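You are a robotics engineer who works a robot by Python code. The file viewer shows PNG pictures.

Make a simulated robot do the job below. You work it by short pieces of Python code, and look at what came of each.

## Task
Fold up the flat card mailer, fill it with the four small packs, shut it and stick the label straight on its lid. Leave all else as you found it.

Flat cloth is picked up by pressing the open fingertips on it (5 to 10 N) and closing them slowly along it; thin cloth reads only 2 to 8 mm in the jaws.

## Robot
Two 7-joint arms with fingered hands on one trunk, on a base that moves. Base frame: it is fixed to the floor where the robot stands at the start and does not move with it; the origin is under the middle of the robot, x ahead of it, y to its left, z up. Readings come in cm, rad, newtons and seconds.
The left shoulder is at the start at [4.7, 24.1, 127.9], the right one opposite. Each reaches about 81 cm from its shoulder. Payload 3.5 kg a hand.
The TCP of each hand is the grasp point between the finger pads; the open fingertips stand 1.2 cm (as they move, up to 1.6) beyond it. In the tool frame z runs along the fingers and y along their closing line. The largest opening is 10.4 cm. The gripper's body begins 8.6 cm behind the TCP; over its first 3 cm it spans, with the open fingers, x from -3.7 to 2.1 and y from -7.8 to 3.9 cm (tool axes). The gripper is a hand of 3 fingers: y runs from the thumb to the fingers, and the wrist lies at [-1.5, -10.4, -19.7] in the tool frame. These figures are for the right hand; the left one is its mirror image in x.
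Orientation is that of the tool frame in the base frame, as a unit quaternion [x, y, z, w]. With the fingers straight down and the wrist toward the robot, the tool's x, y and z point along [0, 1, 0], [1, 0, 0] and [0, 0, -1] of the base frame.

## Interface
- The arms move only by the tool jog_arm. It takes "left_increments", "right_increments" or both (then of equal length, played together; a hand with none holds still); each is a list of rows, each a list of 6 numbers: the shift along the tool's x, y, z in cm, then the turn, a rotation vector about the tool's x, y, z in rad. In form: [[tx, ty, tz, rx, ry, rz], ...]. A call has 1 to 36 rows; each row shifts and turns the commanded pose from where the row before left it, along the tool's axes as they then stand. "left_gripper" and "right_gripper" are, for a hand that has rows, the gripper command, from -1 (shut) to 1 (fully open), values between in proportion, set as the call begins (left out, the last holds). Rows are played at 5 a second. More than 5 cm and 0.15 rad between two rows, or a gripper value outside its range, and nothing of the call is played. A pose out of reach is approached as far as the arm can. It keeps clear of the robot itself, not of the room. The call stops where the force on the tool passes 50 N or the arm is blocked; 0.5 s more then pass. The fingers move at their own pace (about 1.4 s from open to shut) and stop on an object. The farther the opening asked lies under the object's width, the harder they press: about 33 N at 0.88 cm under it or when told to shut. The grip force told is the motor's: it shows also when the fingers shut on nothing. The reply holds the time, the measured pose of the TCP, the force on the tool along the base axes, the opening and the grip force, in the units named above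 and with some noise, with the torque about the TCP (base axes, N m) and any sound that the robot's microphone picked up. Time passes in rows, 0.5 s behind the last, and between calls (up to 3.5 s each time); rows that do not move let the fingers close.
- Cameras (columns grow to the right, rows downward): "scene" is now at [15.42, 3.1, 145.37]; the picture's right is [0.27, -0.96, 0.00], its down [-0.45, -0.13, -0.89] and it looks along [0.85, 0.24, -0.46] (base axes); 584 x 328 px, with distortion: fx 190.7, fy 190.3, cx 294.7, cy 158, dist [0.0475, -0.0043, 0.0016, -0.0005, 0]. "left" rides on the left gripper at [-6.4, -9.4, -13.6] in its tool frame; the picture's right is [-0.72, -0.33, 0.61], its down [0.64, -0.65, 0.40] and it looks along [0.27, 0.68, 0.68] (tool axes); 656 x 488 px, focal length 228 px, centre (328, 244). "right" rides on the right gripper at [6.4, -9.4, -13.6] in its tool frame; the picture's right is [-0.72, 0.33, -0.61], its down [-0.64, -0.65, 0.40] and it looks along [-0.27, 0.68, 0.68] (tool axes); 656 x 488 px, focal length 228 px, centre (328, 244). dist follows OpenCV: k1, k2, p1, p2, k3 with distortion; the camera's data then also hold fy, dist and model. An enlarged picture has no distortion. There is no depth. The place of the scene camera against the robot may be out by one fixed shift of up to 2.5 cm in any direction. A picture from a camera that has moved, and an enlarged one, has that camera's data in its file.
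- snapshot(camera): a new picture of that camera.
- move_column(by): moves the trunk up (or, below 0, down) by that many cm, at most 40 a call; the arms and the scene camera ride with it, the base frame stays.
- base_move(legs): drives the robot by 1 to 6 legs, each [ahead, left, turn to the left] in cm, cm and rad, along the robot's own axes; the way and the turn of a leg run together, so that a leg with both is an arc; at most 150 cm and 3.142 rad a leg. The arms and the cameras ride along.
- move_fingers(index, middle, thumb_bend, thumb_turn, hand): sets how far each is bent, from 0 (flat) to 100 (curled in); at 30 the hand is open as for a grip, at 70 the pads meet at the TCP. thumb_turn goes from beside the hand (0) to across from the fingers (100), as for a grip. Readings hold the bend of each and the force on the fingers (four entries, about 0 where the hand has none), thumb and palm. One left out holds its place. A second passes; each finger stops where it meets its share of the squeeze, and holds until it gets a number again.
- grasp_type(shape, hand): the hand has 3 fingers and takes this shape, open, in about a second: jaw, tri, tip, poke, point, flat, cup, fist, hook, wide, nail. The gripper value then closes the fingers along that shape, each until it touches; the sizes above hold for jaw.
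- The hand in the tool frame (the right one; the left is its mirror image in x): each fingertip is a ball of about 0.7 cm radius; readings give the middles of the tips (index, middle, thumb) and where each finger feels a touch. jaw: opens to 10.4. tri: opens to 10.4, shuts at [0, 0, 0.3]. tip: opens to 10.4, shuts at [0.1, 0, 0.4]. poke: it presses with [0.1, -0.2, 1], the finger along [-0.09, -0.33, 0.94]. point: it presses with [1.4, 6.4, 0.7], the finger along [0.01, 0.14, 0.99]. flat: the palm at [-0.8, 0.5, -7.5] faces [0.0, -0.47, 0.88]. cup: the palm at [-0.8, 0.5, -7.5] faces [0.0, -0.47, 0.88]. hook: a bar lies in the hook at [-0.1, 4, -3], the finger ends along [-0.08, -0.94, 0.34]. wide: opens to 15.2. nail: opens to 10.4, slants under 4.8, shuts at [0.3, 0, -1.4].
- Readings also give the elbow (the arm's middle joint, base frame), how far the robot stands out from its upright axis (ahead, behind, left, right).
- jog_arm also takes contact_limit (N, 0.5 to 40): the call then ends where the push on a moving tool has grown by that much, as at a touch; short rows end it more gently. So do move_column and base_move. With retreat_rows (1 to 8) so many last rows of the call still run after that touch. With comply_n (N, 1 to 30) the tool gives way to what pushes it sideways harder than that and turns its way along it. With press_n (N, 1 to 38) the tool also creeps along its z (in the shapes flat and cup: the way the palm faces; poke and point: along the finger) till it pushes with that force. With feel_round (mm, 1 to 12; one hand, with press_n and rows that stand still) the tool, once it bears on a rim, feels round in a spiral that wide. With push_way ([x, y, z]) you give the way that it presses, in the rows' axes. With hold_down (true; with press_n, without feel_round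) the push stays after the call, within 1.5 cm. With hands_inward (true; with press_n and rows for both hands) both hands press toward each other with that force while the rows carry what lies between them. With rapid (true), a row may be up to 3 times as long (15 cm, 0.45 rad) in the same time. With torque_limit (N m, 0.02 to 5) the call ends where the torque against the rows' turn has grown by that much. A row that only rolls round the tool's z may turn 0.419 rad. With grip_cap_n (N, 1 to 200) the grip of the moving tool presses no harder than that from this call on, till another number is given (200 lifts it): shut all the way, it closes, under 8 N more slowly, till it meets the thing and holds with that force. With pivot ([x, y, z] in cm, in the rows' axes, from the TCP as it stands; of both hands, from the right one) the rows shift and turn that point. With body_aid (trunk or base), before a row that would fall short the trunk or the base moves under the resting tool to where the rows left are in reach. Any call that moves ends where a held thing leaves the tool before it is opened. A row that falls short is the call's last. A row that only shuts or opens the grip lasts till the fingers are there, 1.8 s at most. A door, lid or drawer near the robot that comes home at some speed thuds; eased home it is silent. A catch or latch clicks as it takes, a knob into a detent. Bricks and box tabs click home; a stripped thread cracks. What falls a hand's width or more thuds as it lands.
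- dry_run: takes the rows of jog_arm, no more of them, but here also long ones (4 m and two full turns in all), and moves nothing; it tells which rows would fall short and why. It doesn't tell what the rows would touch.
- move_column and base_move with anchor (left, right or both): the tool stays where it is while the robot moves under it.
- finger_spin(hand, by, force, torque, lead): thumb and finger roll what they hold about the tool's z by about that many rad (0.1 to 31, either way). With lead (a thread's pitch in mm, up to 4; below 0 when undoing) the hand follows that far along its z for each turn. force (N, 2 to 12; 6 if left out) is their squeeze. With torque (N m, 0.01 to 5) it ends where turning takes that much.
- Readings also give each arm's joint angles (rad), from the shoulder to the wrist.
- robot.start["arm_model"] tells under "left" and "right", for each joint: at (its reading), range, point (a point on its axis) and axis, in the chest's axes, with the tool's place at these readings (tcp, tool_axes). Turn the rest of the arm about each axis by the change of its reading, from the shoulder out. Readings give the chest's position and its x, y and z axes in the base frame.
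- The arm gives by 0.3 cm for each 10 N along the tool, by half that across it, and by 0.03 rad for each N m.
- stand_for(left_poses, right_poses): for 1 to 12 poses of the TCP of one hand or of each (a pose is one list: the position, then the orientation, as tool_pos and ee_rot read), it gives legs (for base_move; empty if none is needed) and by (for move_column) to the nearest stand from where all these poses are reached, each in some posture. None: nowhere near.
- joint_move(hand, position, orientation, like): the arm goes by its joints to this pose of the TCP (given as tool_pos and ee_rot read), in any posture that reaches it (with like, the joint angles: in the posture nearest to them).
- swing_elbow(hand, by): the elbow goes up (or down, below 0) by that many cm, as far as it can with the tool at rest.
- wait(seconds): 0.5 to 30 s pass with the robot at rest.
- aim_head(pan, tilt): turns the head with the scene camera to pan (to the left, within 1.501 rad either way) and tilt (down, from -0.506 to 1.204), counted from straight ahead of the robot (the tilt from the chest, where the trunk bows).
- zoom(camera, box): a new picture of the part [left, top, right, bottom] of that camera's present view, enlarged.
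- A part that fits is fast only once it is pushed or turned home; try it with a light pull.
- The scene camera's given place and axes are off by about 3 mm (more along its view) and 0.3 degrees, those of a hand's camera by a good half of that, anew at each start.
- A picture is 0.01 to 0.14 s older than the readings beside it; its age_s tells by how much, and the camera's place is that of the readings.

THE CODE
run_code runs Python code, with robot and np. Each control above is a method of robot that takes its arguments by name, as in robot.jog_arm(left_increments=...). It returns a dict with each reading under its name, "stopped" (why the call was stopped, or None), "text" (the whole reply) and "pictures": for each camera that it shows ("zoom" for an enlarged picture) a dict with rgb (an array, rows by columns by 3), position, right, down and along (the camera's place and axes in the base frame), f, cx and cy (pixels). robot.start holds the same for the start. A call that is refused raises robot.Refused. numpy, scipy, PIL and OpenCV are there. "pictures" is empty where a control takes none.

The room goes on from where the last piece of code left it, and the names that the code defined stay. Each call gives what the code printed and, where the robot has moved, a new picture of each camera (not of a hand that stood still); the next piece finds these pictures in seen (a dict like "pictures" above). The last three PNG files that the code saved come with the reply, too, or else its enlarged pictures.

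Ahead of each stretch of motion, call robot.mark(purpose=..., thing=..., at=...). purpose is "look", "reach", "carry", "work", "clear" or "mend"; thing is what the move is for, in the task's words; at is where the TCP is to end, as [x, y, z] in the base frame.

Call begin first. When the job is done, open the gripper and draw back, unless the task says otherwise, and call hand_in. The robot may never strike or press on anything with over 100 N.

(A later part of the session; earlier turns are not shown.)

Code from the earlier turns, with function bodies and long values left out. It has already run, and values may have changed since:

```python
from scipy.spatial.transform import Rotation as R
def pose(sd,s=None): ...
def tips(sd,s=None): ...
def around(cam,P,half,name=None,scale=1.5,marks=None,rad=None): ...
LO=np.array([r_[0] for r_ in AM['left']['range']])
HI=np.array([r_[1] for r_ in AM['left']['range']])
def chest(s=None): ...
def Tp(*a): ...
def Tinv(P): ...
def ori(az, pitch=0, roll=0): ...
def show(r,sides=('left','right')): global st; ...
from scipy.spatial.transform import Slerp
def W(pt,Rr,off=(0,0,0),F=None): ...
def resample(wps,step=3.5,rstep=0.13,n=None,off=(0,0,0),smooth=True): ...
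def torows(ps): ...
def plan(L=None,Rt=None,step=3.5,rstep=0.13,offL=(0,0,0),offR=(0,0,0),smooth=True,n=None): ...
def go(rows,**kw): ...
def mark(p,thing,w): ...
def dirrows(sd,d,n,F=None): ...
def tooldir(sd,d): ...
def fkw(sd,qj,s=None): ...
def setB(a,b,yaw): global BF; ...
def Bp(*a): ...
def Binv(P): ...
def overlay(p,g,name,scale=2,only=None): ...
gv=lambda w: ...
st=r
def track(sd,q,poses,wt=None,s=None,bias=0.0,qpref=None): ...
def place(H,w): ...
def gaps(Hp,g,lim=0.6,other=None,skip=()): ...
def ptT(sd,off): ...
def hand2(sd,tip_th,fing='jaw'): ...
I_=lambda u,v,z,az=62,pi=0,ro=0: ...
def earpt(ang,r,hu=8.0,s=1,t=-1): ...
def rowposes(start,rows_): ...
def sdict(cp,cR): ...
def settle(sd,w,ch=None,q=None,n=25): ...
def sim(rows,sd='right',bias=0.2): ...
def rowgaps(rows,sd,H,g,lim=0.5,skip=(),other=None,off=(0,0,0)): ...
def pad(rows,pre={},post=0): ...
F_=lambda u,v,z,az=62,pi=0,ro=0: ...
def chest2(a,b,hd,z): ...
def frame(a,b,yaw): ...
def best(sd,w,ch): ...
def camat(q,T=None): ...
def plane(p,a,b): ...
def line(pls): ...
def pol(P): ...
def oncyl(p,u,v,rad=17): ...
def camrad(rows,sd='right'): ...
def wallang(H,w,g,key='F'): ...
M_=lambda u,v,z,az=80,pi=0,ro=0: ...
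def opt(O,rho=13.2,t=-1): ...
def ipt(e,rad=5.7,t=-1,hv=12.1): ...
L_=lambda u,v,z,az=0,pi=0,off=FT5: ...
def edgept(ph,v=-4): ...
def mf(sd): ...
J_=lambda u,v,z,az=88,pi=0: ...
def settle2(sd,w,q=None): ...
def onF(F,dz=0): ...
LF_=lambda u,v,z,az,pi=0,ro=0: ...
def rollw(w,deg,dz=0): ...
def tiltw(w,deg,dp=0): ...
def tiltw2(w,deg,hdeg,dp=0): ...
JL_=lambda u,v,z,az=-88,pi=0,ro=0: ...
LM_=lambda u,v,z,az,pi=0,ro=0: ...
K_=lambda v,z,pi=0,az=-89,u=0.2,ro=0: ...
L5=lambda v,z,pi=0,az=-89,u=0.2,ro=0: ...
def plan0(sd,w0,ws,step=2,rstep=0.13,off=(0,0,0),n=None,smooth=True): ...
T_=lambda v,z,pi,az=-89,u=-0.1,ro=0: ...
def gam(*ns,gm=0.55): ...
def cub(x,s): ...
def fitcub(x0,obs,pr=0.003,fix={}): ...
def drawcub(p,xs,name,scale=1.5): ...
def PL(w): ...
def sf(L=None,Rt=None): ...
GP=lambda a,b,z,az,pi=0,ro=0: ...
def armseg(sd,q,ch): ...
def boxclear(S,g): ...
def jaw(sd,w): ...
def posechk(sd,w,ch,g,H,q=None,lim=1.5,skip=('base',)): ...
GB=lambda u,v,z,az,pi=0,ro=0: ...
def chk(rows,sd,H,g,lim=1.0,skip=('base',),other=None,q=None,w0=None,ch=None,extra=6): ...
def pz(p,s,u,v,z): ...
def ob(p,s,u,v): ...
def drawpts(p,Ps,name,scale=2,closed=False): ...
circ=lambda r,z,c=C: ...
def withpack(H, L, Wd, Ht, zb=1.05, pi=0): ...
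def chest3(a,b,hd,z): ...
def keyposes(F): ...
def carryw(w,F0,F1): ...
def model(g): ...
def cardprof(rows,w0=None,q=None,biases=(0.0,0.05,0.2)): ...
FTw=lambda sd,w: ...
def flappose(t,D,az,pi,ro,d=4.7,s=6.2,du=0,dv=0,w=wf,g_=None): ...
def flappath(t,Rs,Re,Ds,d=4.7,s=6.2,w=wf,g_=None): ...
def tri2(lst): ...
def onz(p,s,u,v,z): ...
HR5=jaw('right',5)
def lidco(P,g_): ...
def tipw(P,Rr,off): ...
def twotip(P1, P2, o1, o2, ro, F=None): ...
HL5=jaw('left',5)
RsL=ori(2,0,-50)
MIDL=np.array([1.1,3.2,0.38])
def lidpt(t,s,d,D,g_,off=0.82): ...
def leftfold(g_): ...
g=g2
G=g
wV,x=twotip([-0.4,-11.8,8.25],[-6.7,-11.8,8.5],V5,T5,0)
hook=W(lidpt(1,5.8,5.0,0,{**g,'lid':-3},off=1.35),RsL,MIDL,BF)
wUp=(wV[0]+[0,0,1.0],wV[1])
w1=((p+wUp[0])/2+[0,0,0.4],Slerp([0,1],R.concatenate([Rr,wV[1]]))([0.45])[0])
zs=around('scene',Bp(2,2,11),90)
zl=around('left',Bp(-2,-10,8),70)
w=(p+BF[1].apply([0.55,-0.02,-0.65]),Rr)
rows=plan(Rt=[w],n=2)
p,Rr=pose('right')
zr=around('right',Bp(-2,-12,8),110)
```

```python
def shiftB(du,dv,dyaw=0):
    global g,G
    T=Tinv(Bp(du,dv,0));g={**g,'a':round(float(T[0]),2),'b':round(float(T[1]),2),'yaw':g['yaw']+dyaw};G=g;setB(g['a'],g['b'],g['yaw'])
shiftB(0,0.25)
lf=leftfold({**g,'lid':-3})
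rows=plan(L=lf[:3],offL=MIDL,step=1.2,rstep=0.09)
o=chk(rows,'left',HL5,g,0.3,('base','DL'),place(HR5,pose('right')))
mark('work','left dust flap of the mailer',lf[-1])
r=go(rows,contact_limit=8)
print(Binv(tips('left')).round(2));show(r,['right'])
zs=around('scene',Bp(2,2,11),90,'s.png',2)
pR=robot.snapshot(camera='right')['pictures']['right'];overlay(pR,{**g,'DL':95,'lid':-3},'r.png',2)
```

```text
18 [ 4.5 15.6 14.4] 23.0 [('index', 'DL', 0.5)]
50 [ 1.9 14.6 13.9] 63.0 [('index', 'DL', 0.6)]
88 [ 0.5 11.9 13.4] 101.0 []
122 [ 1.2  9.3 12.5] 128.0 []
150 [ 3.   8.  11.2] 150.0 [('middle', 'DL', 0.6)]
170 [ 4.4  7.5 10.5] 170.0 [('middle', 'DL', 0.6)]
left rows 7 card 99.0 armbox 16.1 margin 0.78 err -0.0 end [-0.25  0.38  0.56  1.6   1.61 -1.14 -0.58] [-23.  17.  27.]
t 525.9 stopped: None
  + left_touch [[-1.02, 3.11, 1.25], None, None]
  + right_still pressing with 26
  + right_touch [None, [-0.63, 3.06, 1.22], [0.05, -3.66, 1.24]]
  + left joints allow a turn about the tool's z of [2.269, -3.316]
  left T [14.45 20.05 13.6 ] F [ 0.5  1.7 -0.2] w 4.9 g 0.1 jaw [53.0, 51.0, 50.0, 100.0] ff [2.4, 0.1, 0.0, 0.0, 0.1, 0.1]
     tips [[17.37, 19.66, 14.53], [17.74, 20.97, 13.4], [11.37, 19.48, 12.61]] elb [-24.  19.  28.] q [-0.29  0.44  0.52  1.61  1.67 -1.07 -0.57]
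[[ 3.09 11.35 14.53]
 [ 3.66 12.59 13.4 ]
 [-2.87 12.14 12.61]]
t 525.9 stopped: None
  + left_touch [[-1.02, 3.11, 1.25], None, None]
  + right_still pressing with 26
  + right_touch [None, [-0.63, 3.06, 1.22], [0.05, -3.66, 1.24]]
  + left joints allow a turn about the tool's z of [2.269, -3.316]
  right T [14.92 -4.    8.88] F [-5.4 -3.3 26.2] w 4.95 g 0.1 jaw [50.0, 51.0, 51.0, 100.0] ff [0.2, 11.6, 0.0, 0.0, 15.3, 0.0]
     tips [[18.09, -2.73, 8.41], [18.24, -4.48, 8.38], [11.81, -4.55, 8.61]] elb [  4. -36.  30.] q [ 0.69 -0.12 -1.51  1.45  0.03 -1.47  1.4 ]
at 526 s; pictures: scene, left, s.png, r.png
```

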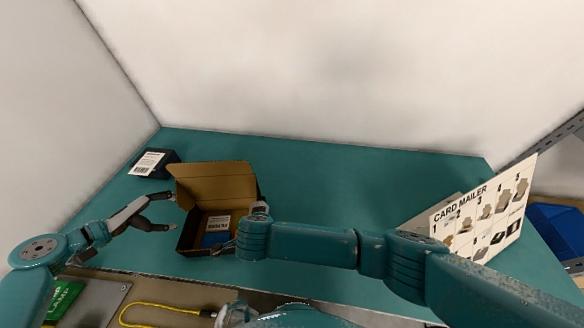

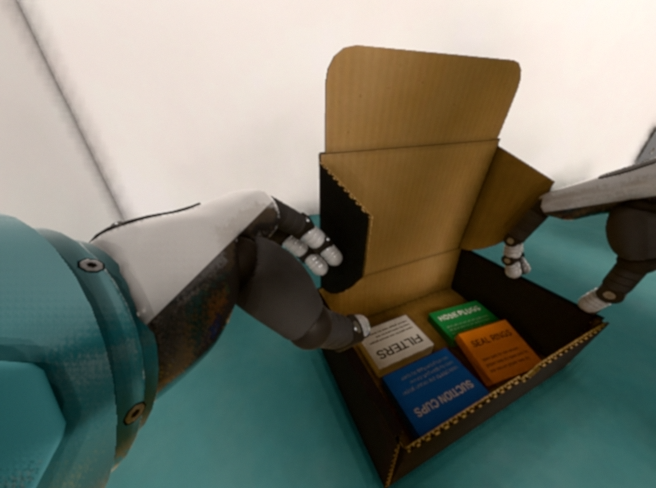

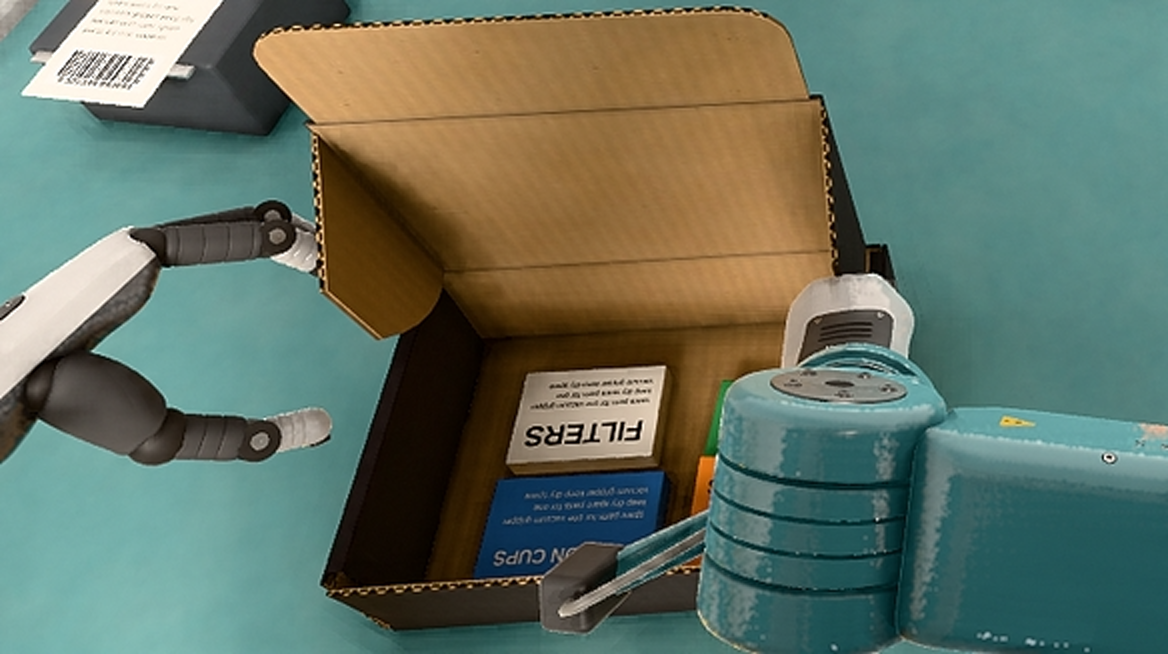

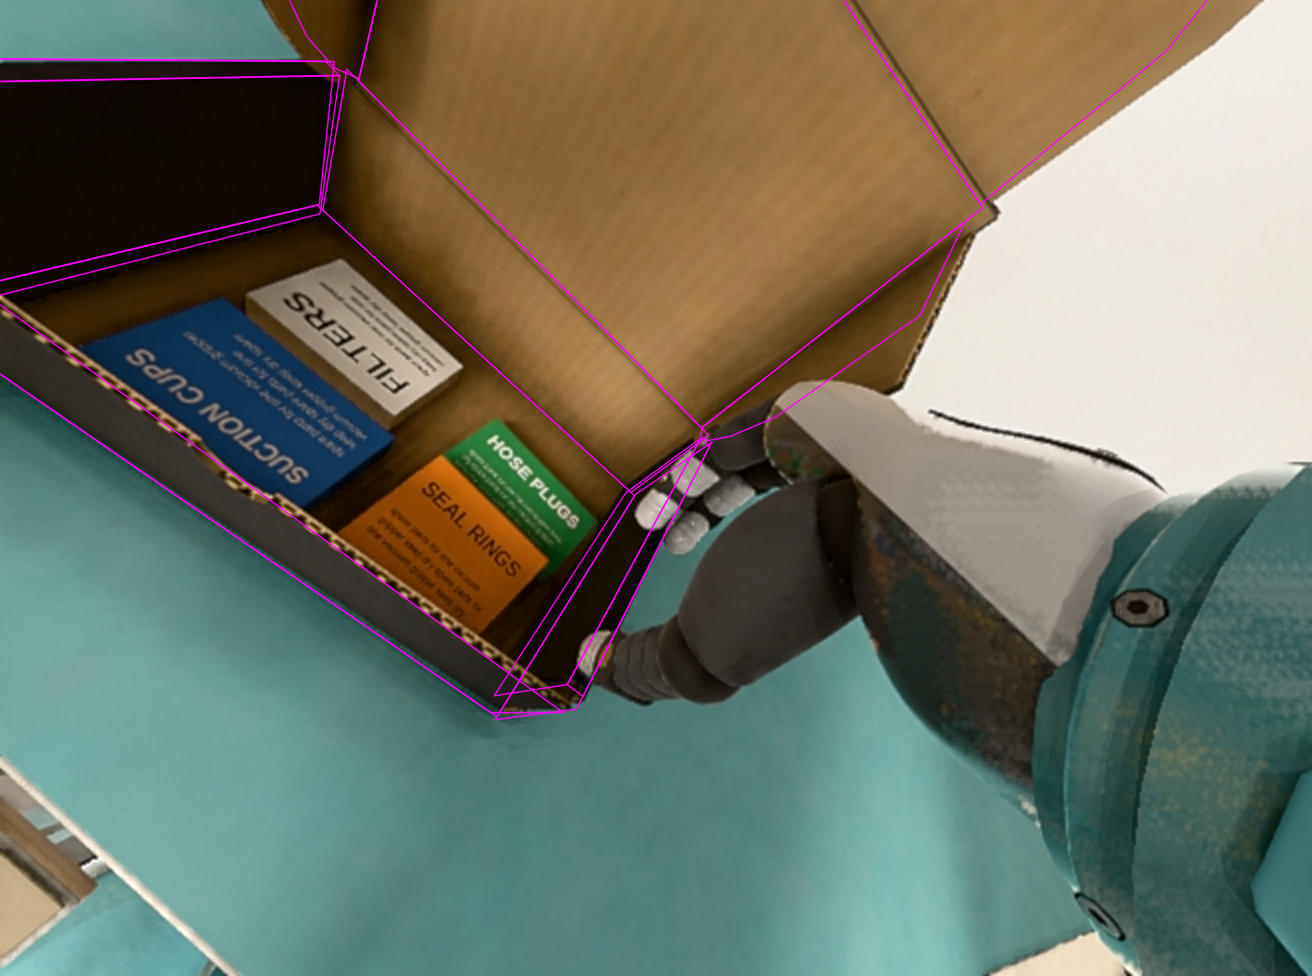

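```python
rows=plan(L=lf[3:],offL=MIDL,step=1.1,rstep=0.09)
o=chk(rows,'left',HL5,{**g,'lid':-10},0.3,('base','DL'),place(HR5,pose('right')))
r=go(rows,contact_limit=7)
print(Binv(tips('left')).round(2));show(r,['right'])
zs=around('scene',Bp(2,2,11),90,'s.png',2)
pR=robot.snapshot(camera='right')['pictures']['right'];overlay(pR,{**g,'DL':168,'lid':-11},'r.png',2)
pL=robot.snapshot(camera='left')['pictures']['left'];overlay(pL,{**g,'DL':168,'lid':-11},'l.png',2)
```

```text
left rows 7 card 99.0 armbox 10.3 margin 0.61 err -0.0 end [-0.08  0.21  0.56  1.41  1.65 -1.17 -1.2 ] [-18.  13.  24.]
t 529.4 stopped: None
  + left_touch [None, [1.47, 4.95, -0.31], None]
  + right_still pressing with 26
  + right_touch [None, [-0.67, 3.08, 1.23], [0.09, -3.57, 1.08]]
  + left joints allow a turn about the tool's z of [2.094, -1.745]
  left T [19.42 15.98 10.58] F [-3.5  1.6  2.8] w 4.99 g 0.0 jaw [51.0, 51.0, 50.0, 100.0] ff [0.0, 3.7, 0.1, 0.0, 0.1, 0.0]
     tips [[21.96, 15.07, 12.38], [22.6, 16.4, 11.75], [16.89, 16.07, 8.47]] elb [-19.  14.  25.] q [-0.12  0.27  0.47  1.41  1.76 -1.09 -1.22]
[[ 6.88  6.08 12.38]
 [ 7.73  7.29 11.75]
 [ 2.03  7.88  8.47]]
t 529.4 stopped: None
  + left_touch [None, [1.47, 4.95, -0.31], None]
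  + right_still pressing with 26
  + right_touch [None, [-0.67, 3.08, 1.23], [0.09, -3.57, 1.08]]
  + left joints allow a turn about the tool's z of [2.094, -1.745]
  right T [14.96 -4.    8.89] F [-4.3 -2.4 25.8] w 4.95 g 0.1 jaw [50.0, 51.0, 50.0, 100.0] ff [0.1, 13.5, 0.1, 0.0, 12.5, 0.0]
     tips [[18.02, -2.78, 8.4], [18.29, -4.48, 8.42], [11.78, -4.71, 8.65]] elb [  4. -36.  30.] q [ 0.69 -0.12 -1.51  1.45  0.02 -1.47  1.4 ]
at 529 s; pictures: scene, left, s.png, r.png, l.png
```

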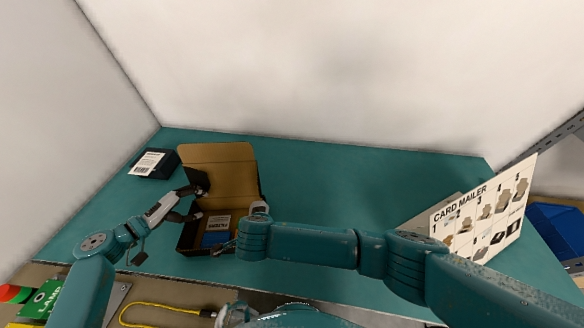

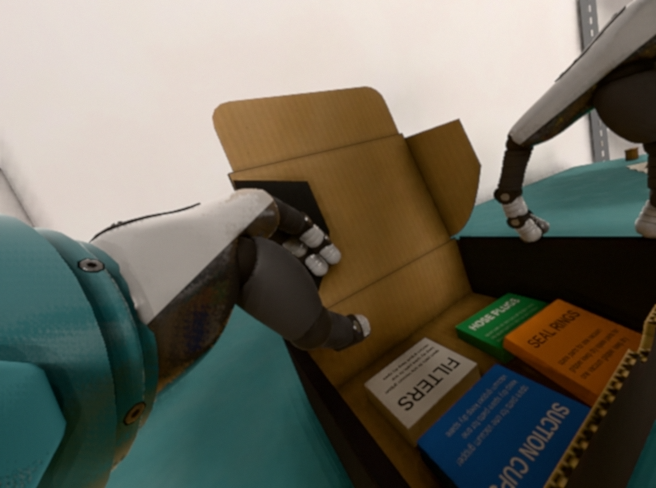

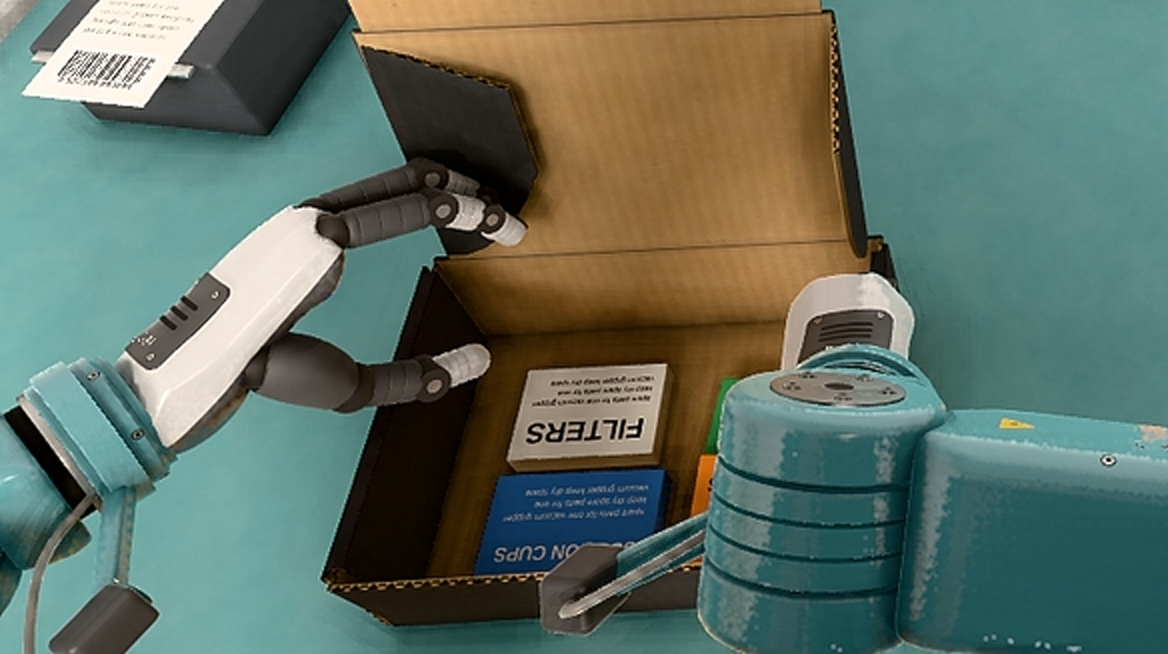

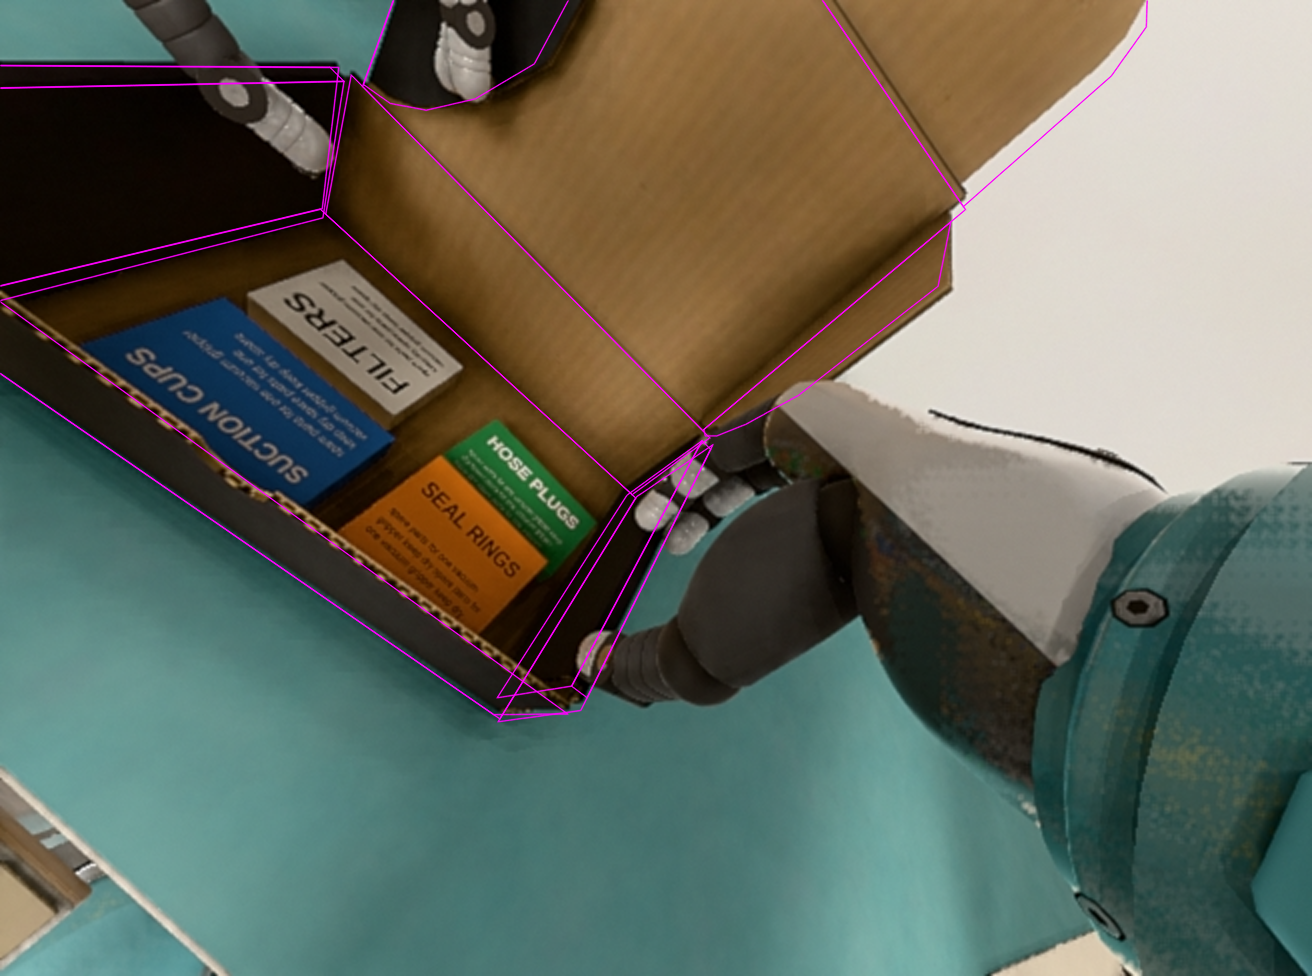

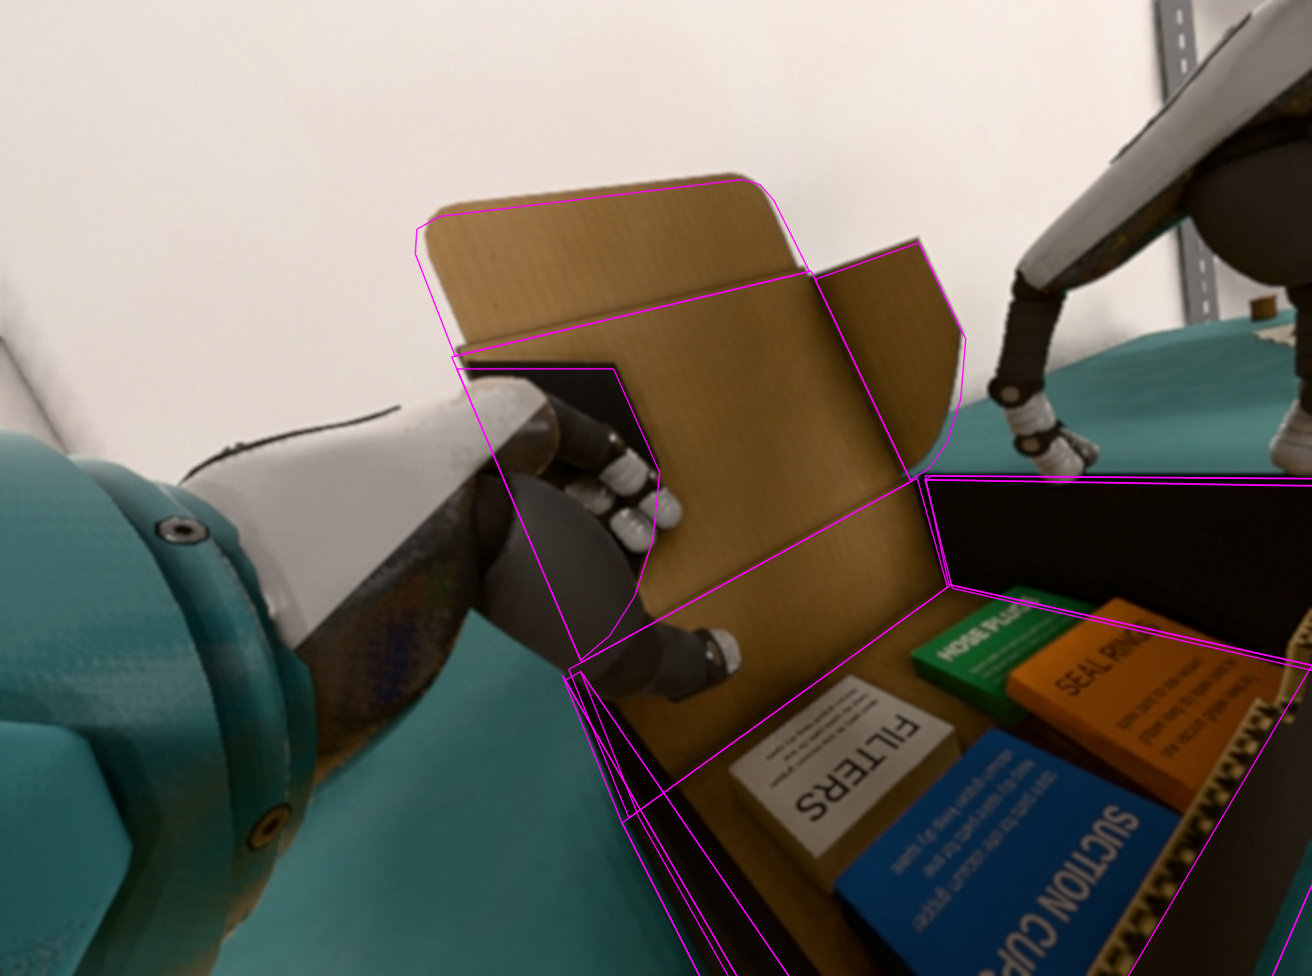

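```python
g={**g,'DL':89,'DR':89,'lid':-4,'TL':7.1,'LL':14.9};G=g
def ori2(pi,ro,az=0): return R.from_euler('z',az,degrees=True)*R.from_euler('y',-pi,degrees=True)*R.from_euler('x',ro,degrees=True)*R.from_matrix([[0,1,0],[1,0,0],[0,0,-1.]])
HG=np.array([8.17,0,7.7]);LL=14.9
def tk(al,T,rho,v,off=0):
    a=np.radians(al);b=np.radians(al-T)
    return HG+LL*np.array([-np.cos(a),0,np.sin(a)])+rho*np.array([-np.cos(b),0,np.sin(b)])+off*np.array([np.sin(b),0,np.cos(b)])+[0,v,0]
gl=lambda al,T,**k:{**g,'lid':180-g['B']-al,'tuck':T,**k}
print(Binv(Tp(model(gl(97,40))['tuck'][3])),tk(97,40,7.1,0))
HL0=jaw('left',0.2);HL3=jaw('left',3.5)
othR=place(HR5,pose('right'))
PIN=np.array([0,0,0.35])
def chkp(sd,ws,H,gs,other,q=None,off=(0,0,0),lim=0.8,skip=('base',),step=2.0,rstep=0.12):
    rs=resample(ws,step,rstep,None,off,True);rows={sd+'_increments':np.array(torows(rs)).tolist()}
    ch=chest();s=sdict(*ch);q=np.array(st[sd+'_joint angles']) if q is None else q
    Q=track(sd,q,rs[1:]+[rs[-1]]*3,s=s,bias=0.1)
    err=max(np.linalg.norm(fkw(sd,x,s)[0]-p[0]) for x,p in zip(Q,rs[1:]))
    print('  rows',len(rs)-1,'margin %.2f err %.2f'%(np.minimum(Q-LO,HI-Q).min(),err),'end',Q[-1].round(2),'elbow',Tinv(fkw(sd,Q[-1],s)[2][3]).round(0))
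    for w,gg in zip(ws[1:],gs):
        x=gaps(place(H,w),gg,lim,other,skip)
        if x: print('    ',Binv(w[0]).round(1),x)
    return Q[-1]
back=[W(lidpt(1,4.2,4.4,140,{**g,'lid':-8}),ori(-30,32,-27),MIDL,BF),W(lidpt(1,4.8,4.7,105,{**g,'lid':-6}),ori(-20,24,-32),MIDL,BF),W(lidpt(1,5.6,4.8,68,{**g,'lid':-4}),ori(-10,18,-35),MIDL,BF)]
for ro,v in ((-20,6),(-35,6),(-45,6.5)):
    print('roll',ro)
    app=[W([4.5,15.5,21],ori2(18,-35),PIN,BF),W([10.2,14,27.6],ori2(12,ro),PIN,BF),W(tk(97.3,0,5.6,v),ori2(10,ro),PIN,BF)]
    q=chkp('left',[pose('left')]+back+app,HL5,[{**g,'DL':d,'lid':l} for d,l in ((148,-8),(118,-6),(89,-4),(89,-4),(89,-4),(89,-4))],othR)
    sq=[(97.3,12,25),(97.5,35,42),(99,65,58),(101,90,68),(102,108,72)]
    fo=[W(tk(a,T,5.6,v),ori2(pi,ro),PIN,BF) for a,T,pi in sq]
    q=chkp('left',[app[-1]]+fo,HL0,[gl(a,T) for a,T,pi in sq],othR,q=q,off=PIN,lim=0.3)
```

```text
[ 6.11 -9.25 28.43] [ 6.12  0.   28.44]
roll -20
  rows 17 margin 0.41 err 0.00 end [ 0.09  0.9   0.03  2.11  0.86 -1.09  0.62] elbow [-14.  29.  35.]
     [ 2.3  8.5 11.8] [('index', 'DL', 0.8), ('middle', 'DL', 0.6)]
     [ 0.9 10.5 13. ] [('index', 'DL', 0.2)]
     [ 1.4 13.1 13.9] [('index', 'DL', 0.4)]
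  rows 10 margin 0.27 err 0.00 end [-0.41  0.51 -0.01  1.72  0.31  0.68  0.27] elbow [-27.  19.  29.]
     [ 9.5  6.1 28.4] [('thumb', 'tuck', 0.1), ('index', 'tuck', -0.1), ('middle', 'tuck', 0.1)]
     [ 7.3  6.1 27.7] [('thumb', 'tuck', 0.1), ('index', 'tuck', -0.0), ('middle', 'tuck', 0.1)]
     [ 5.6  6.1 25.7] [('thumb', 'tuck', 0.1), ('index', 'tuck', 0.0), ('middle', 'tuck', 0.1)]
     [ 5.2  6.1 23.5] [('thumb', 'tuck', 0.1), ('index', 'tuck', 0.1), ('middle', 'tuck', -0.1)]
     [ 5.4  6.1 21.8] [('thumb', 'tuck', -0.1), ('index', 'tuck', 0.0), ('middle', 'tuck', -0.2)]
roll -35
  rows 17 margin 0.54 err 0.00 end [ 0.01  0.83  0.17  1.97  1.18 -0.96  0.42] elbow [-16.  28.  34.]
     [ 2.3  8.5 11.8] [('index', 'DL', 0.8), ('middle', 'DL', 0.6)]
     [ 0.9 10.5 13. ] [('index', 'DL', 0.2)]
     [ 1.4 13.1 13.9] [('index', 'DL', 0.4)]
  rows 10 margin 0.31 err 0.00 end [-0.04 -0.09  0.78  1.55  2.02 -1.28 -1.66] elbow [-17.   4.  23.]
     [ 9.5  6.2 28.3] [('thumb', 'tuck', 0.1), ('index', 'tuck', -0.1), ('middle', 'tuck', 0.2)]
     [ 7.3  6.2 27.7] [('thumb', 'tuck', 0.1), ('index', 'tuck', -0.1), ('middle', 'tuck', 0.2)]
     [ 5.6  6.2 25.7] [('thumb', 'tuck', 0.1), ('index', 'tuck', 0.0), ('middle', 'tuck', 0.1)]
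     [ 5.3  6.2 23.5] [('thumb', 'tuck', 0.1), ('index', 'tuck', 0.1), ('middle', 'tuck', -0.1)]
     [ 5.4  6.2 21.8] [('thumb', 'tuck', -0.1), ('index', 'tuck', 0.1), ('middle', 'tuck', -0.3)]
roll -45
  rows 17 margin 0.66 err 0.00 end [ 0.01  0.73  0.26  1.86  1.39 -0.99  0.23] elbow [-16.  26.  32.]
     [ 2.3  8.5 11.8] [('index', 'DL', 0.8), ('middle', 'DL', 0.6)]
     [ 0.9 10.5 13. ] [('index', 'DL', 0.2)]
     [ 1.4 13.1 13.9] [('index', 'DL', 0.4)]
  rows 10 margin 0.41 err 0.00 end [ 0.05  0.01  0.8   1.39  2.02 -1.46 -1.58] elbow [-15.   7.  24.]
     [ 9.5  6.7 28.3] [('thumb', 'tuck', 0.1), ('index', 'tuck', -0.2), ('middle', 'tuck', 0.3)]
     [ 7.4  6.7 27.6] [('thumb', 'tuck', 0.1), ('index', 'tuck', -0.1), ('middle', 'tuck', 0.2)]
     [ 5.6  6.7 25.7] [('thumb', 'tuck', 0.1), ('index', 'tuck', 0.0), ('middle', 'tuck', 0.1)]
     [ 5.3  6.7 23.5] [('thumb', 'tuck', 0.1), ('index', 'tuck', 0.1), ('middle', 'tuck', -0.1)]
     [ 5.5  6.7 21.8] [('thumb', 'tuck', -0.0), ('index', 'tuck', 0.1), ('middle', 'tuck', -0.4)]
at 529 s; pictures: none, as the robot has not moved
```

```python
RO=-40;VP=6.0;RHO=5.3
app=[W([4.5,15.3,21],ori2(18,-38),PIN,BF),W([9.8,13.5,27.2],ori2(13,RO),PIN,BF),W(tk(98,0,RHO,VP),ori2(10,RO),PIN,BF)]
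rowsA=plan(L=back,offL=MIDL,step=1.6,rstep=0.1)
rs=resample([back[-1]]+app,3.0,0.12,None,PIN,True)
rows={'left_increments':rowsA['left_increments']+np.array(torows(rs)).tolist()}
o=chk(rows,'left',HL5,{**g,'lid':-5},0.8,('base','DL'),othR)
ps=rowposes(pose('left'),rows['left_increments']);print(Binv(ps[-1][0]),Binv(app[-1][0]))
for i,w in enumerate(ps[len(rowsA['left_increments'])-1:]):
    x=[a for a in gaps(place(HL5,w),{**g,'lid':-5,'DL':86},1.0) if a[1]=='DL']
    if x: print(i,x)
print(robot.dry_run(**rows)['text'])
```

```text
left rows 15 card 99.0 armbox 11.9 margin 0.60 err -0.0 end [-0.02  0.89  0.13  1.91  1.34 -0.84  0.36] [-16.  29.  35.]
[10.94  6.23 27.97] [10.93  6.22 27.97]
0 [('index', 'DL', 0.1)]
every row is in reach
left fingertips at the last pose, as now bent (base frame): [[100.1, 43.1, 108.4], [100.5, 44.3, 107.4], [94.0, 44.8, 107.0]]
at 529 s; pictures: scene
```

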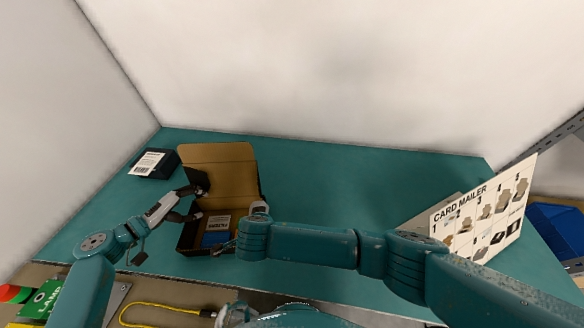

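```python
mark('reach','tuck flap of the mailer lid',app[-1])
r=go(rows)
print(Binv(tips('left')).round(2));show(r,['right'])
zs=around('scene',Bp(4,2,17),100);overlay(zs,g,'s.png',2)
pR=robot.snapshot(camera='right')['pictures']['right'];overlay(pR,g,'r.png',2)
pL=robot.snapshot(camera='left')['pictures']['left'];overlay(pL,g,'l.png',2)
```

```text
t 533.5 stopped: None
  + right_still pressing with 26
  + right_touch [None, [-0.66, 3.27, 1.18], [-0.06, -3.64, 1.18]]
  + left joints allow a turn about the tool's z of [2.967, -2.793]
  left T [26.11 15.69 27.76] F [0.  0.  0.1] w 5.06 g 0.1 jaw [51.0, 51.0, 50.0, 100.0] ff [0.1, 0.1, 0.1, 0.0, 0.0, 0.0]
     tips [[29.31, 15.55, 28.3], [29.34, 16.78, 27.32], [22.98, 14.97, 27.02]] elb [-14.  25.  31.] q [ 0.05  0.69  0.24  1.91  1.23 -1.05  0.29]
[[14.21  5.37 28.3 ]
 [14.44  6.58 27.32]
 [ 7.88  5.82 27.02]]
t 533.5 stopped: None
  + right_still pressing with 26
  + right_touch [None, [-0.66, 3.27, 1.18], [-0.06, -3.64, 1.18]]
  + left joints allow a turn about the tool's z of [2.967, -2.793]
  right T [15.01 -3.91  8.82] F [-2.1 -1.8 26.5] w 5.09 g 0.0 jaw [50.0, 50.0, 50.0, 100.0] ff [0.0, 10.0, 0.0, 0.1, 17.0, 0.0]
     tips [[18.07, -2.7, 8.31], [18.45, -4.32, 8.35], [11.83, -4.61, 8.6]] elb [  4. -35.  30.] q [ 0.69 -0.12 -1.51  1.45  0.02 -1.47  1.4 ]
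at 534 s; pictures: scene, left, s.png, r.png, l.png
```

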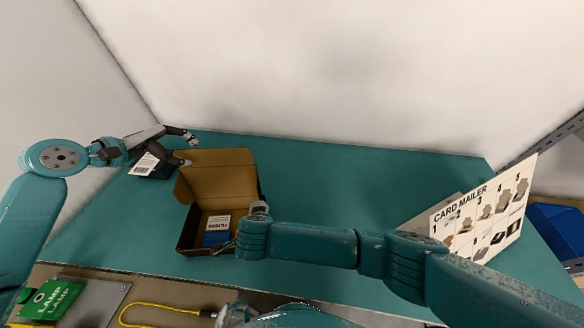

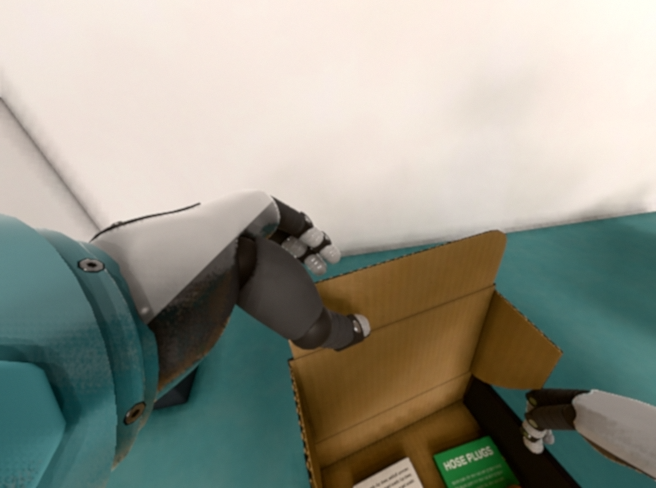

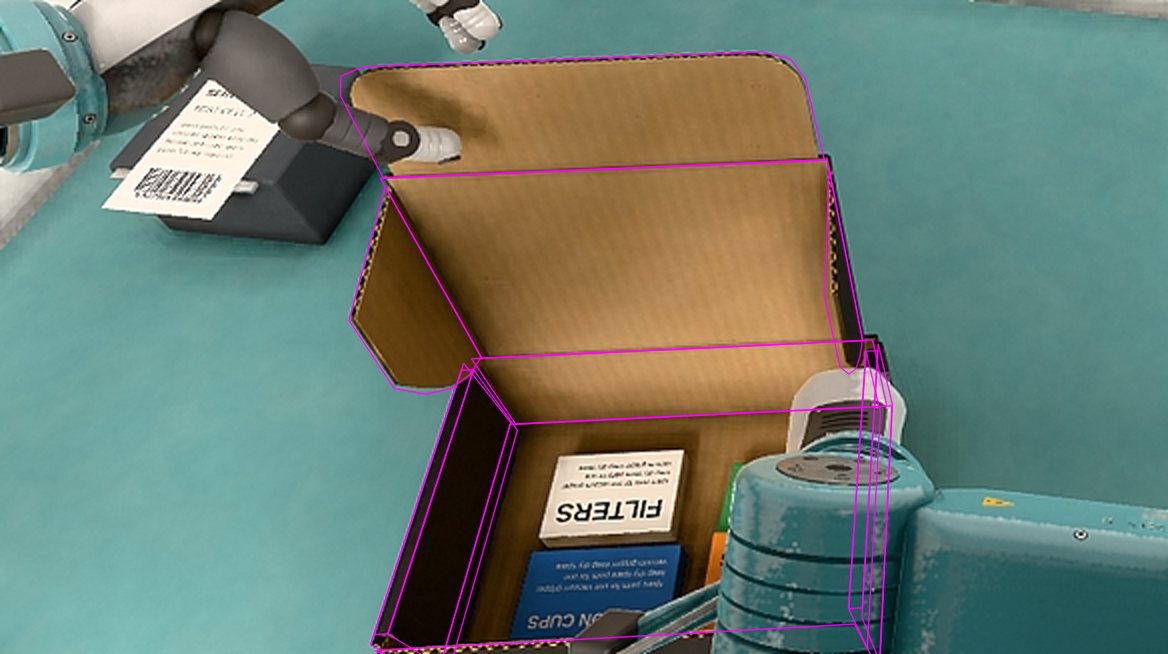

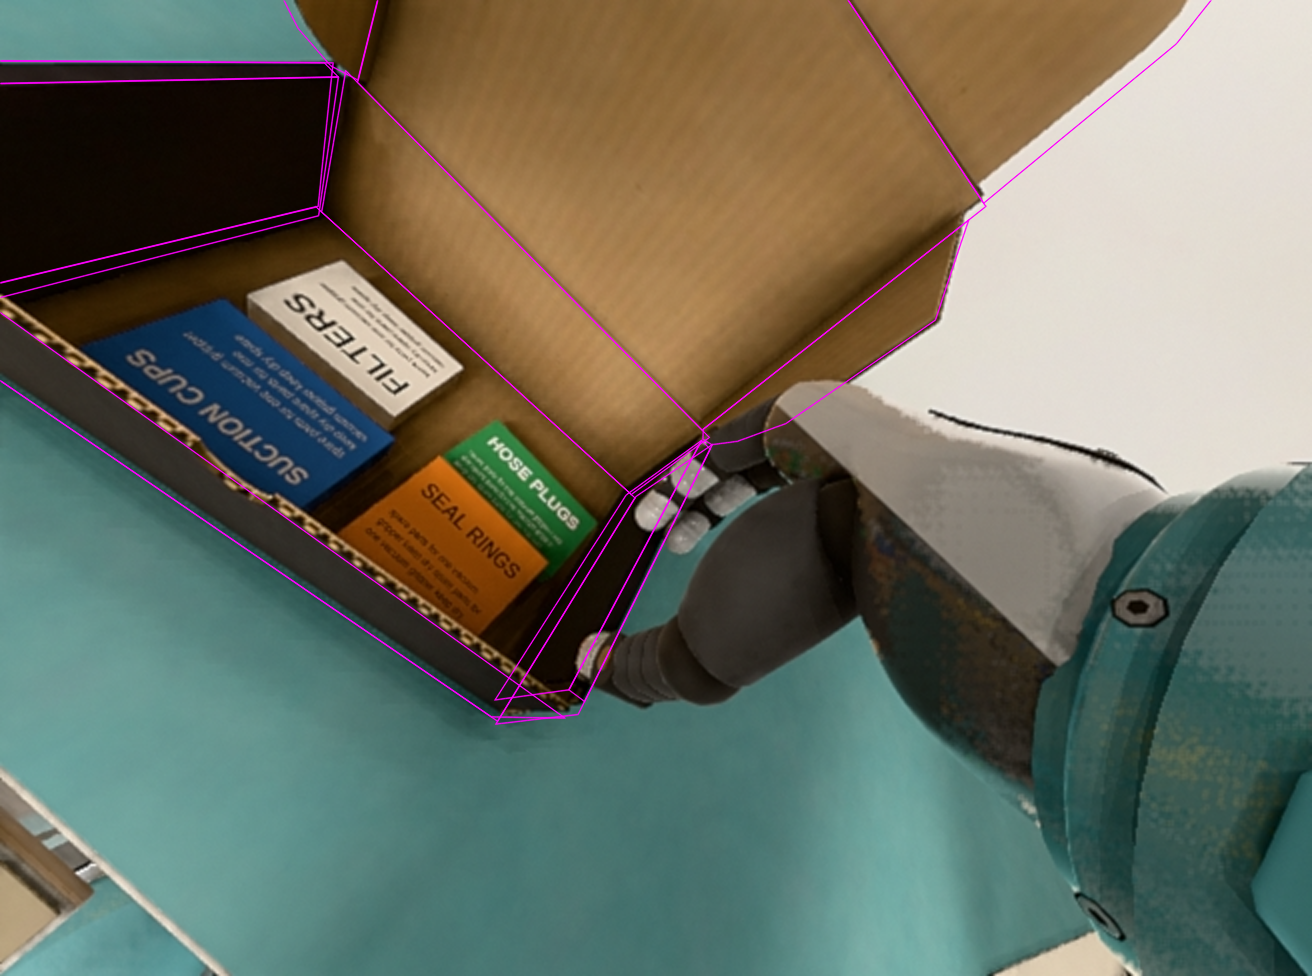

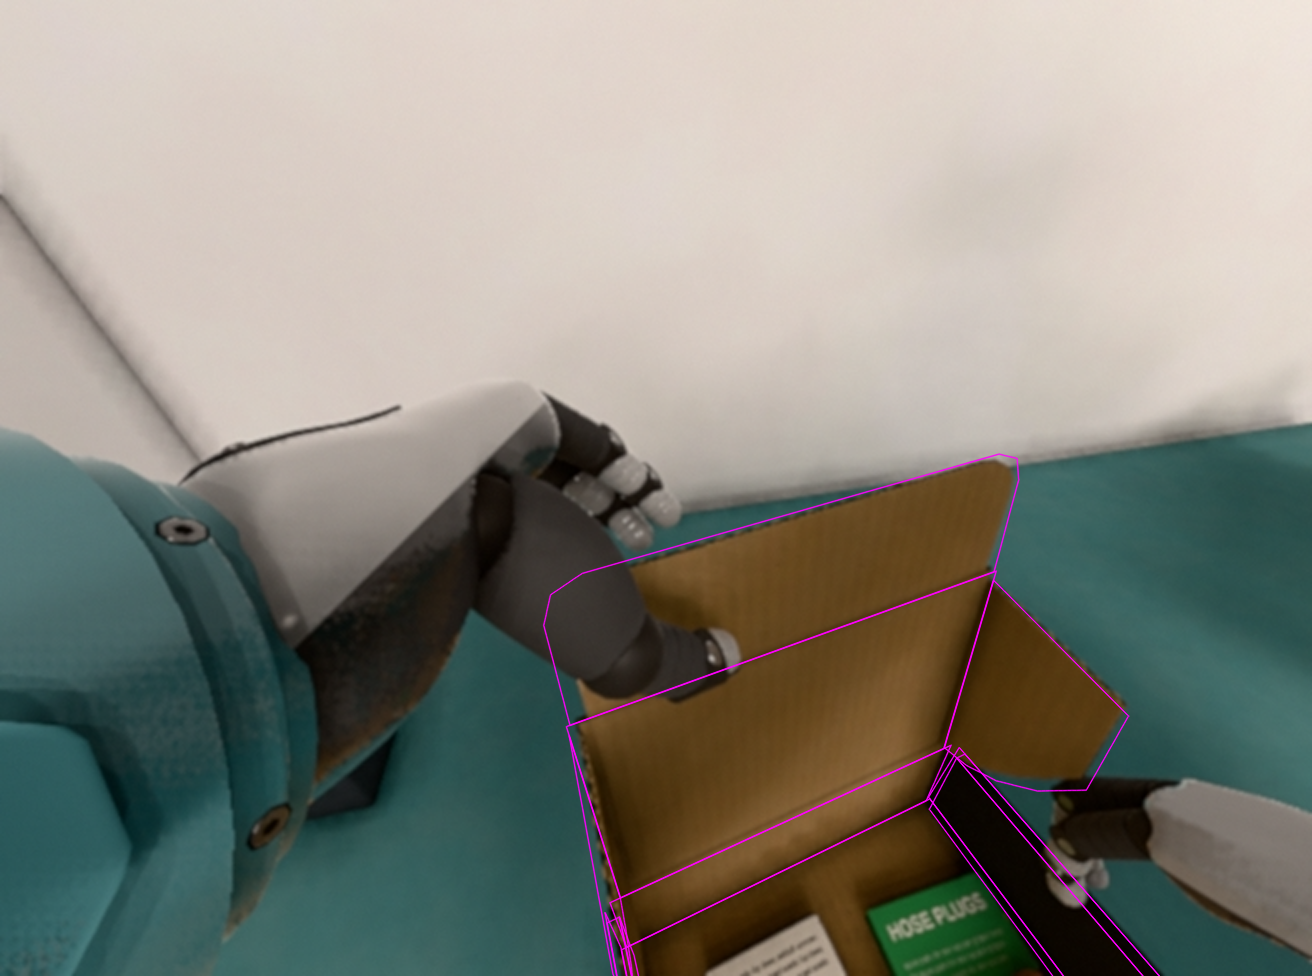

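```python
RHO=5.15
w=W(tk(97.6,0,RHO,VP),ori2(17,RO),PIN,BF)
rows=plan(L=[w],n=2);rows['left_increments']+=[[0]*6]*3
r=go(rows,left_gripper=-1,grip_cap_n=20)
print(Binv(tips('left')).round(2))
zs=around('scene',Bp(4,2,17),100);overlay(zs,g,'s.png',2)
```

```text
t 535.0 stopped: None
  + left_mean force [-0.48, -0.24, 0.23]
  + right_mean force [-2.23, -1.08, 27.21]
  + right_still pressing with 26
  + right_touch [None, [-0.65, 3.06, 1.22], [-0.01, -3.69, 1.19]]
  + left joints allow a turn about the tool's z of [2.967, -2.618]
  left T [25.77 15.8  27.88] F [-0.1 -0.1 -0.6] w 1.55 g 0.1 jaw [66.0, 66.0, 61.0, 100.0] ff [0.0, 0.0, 0.1, 0.0, 0.1, 0.1]
     tips [[27.03, 15.32, 28.31], [27.07, 16.61, 27.23], [24.17, 15.32, 27.11]] elb [-16.  24.  30.] q [-0.03  0.64  0.3   1.94  1.26 -0.95  0.16]
[[11.92  5.51 28.31]
 [12.17  6.78 27.23]
 [ 9.1   5.97 27.11]]
at 535 s; pictures: scene, left, s.png
```

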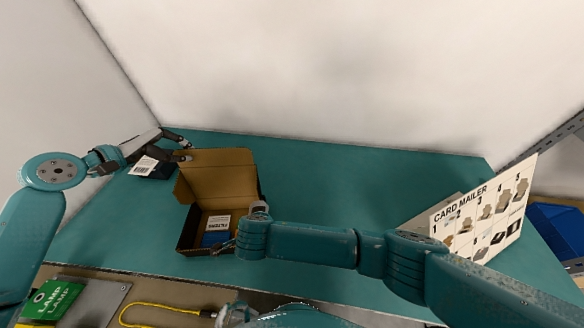

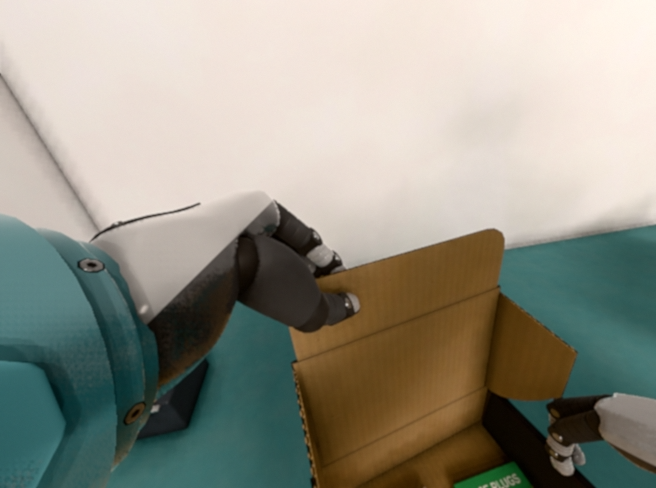

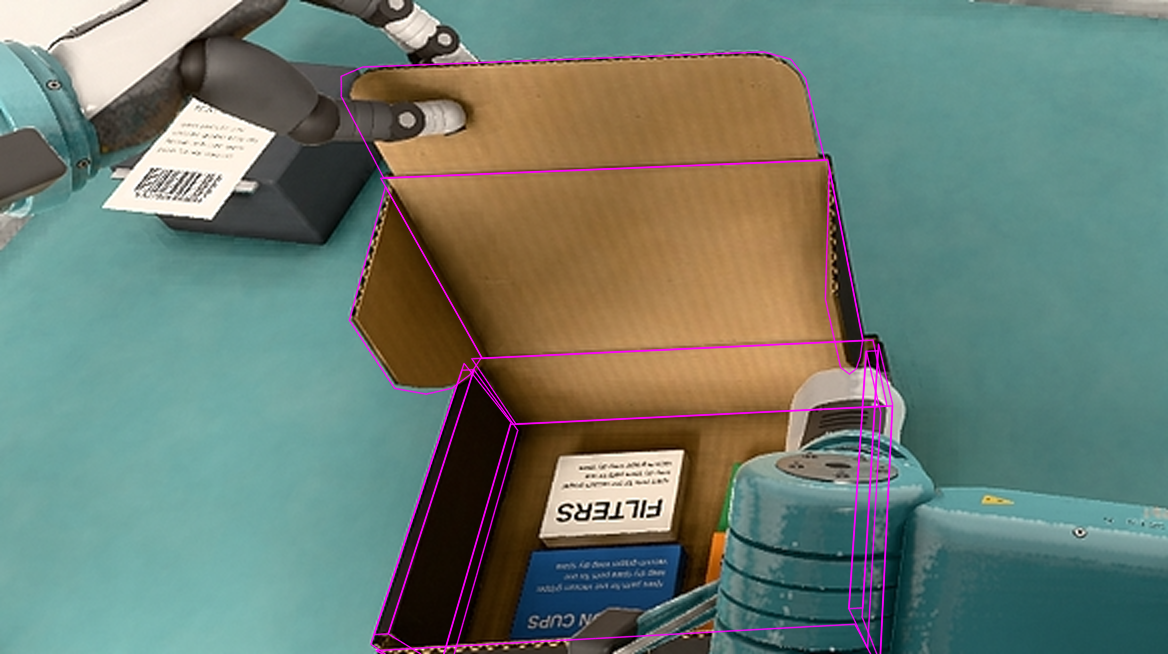

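```python
sq=[(97.6,12,27),(97.8,35,42),(99,62,57),(101,88,67),(102,110,72)]
fo=[W(tk(a,T,RHO,VP),ori2(pi,RO),PIN,BF) for a,T,pi in sq]
rows=plan(L=fo[:3],offL=PIN,step=0.9,rstep=0.09);rows['left_increments']=[[0]*6]*2+rows['left_increments']
mark('work','tuck flap of the mailer lid',fo[-1])
r=go(rows,contact_limit=22)
print(Binv(tips('left')).round(2));show(r,['right'])
zs=around('scene',Bp(4,2,17),100);overlay(zs,gl(99,62),'s.png',2)
pR=robot.snapshot(camera='right')['pictures']['right'];overlay(pR,gl(99,62),'r.png',2)
```

```text
t 538.3 stopped: None
  + left_touch [[-0.69, -0.04, 0.33], [0.94, -0.25, 0.24], [-0.13, -0.33, 0.32]]
  + right_still pressing with 26
  + right_touch [None, [-0.75, 3.13, 1.13], [0.02, -3.59, 1.16]]
  + left joints allow a turn about the tool's z of [2.618, -0.524]
  left T [21.23 15.14 26.16] F [-1.3 -0.8  9. ] w 0.01 g 20.0 jaw [70.0, 71.0, 68.0, 100.0] ff [13.3, 9.5, 0.0, 0.1, 16.8, 0.0]
     tips [[21.49, 14.31, 26.6], [22.04, 15.66, 25.8], [20.85, 14.78, 25.37]] elb [-22.  11.  25.] q [-0.22  0.18  0.53  1.82  2.02 -0.88 -1.23]
[[ 6.29  5.41 26.6 ]
 [ 7.06  6.65 25.8 ]
 [ 5.74  5.97 25.37]]
t 538.3 stopped: None
  + left_touch [[-0.69, -0.04, 0.33], [0.94, -0.25, 0.24], [-0.13, -0.33, 0.32]]
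  + right_still pressing with 26
  + right_touch [None, [-0.75, 3.13, 1.13], [0.02, -3.59, 1.16]]
  + left joints allow a turn about the tool's z of [2.618, -0.524]
  right T [15.01 -3.89  8.83] F [-1.9 -1.3 26.6] w 5.05 g 0.1 jaw [50.0, 50.0, 51.0, 100.0] ff [0.0, 9.8, 0.1, 0.0, 17.0, 0.0]
     tips [[18.08, -2.68, 8.35], [18.5, -4.32, 8.46], [11.78, -4.58, 8.57]] elb [  4. -35.  30.] q [ 0.69 -0.12 -1.51  1.44  0.02 -1.47  1.4 ]
at 538 s; pictures: scene, left, s.png, r.png
```

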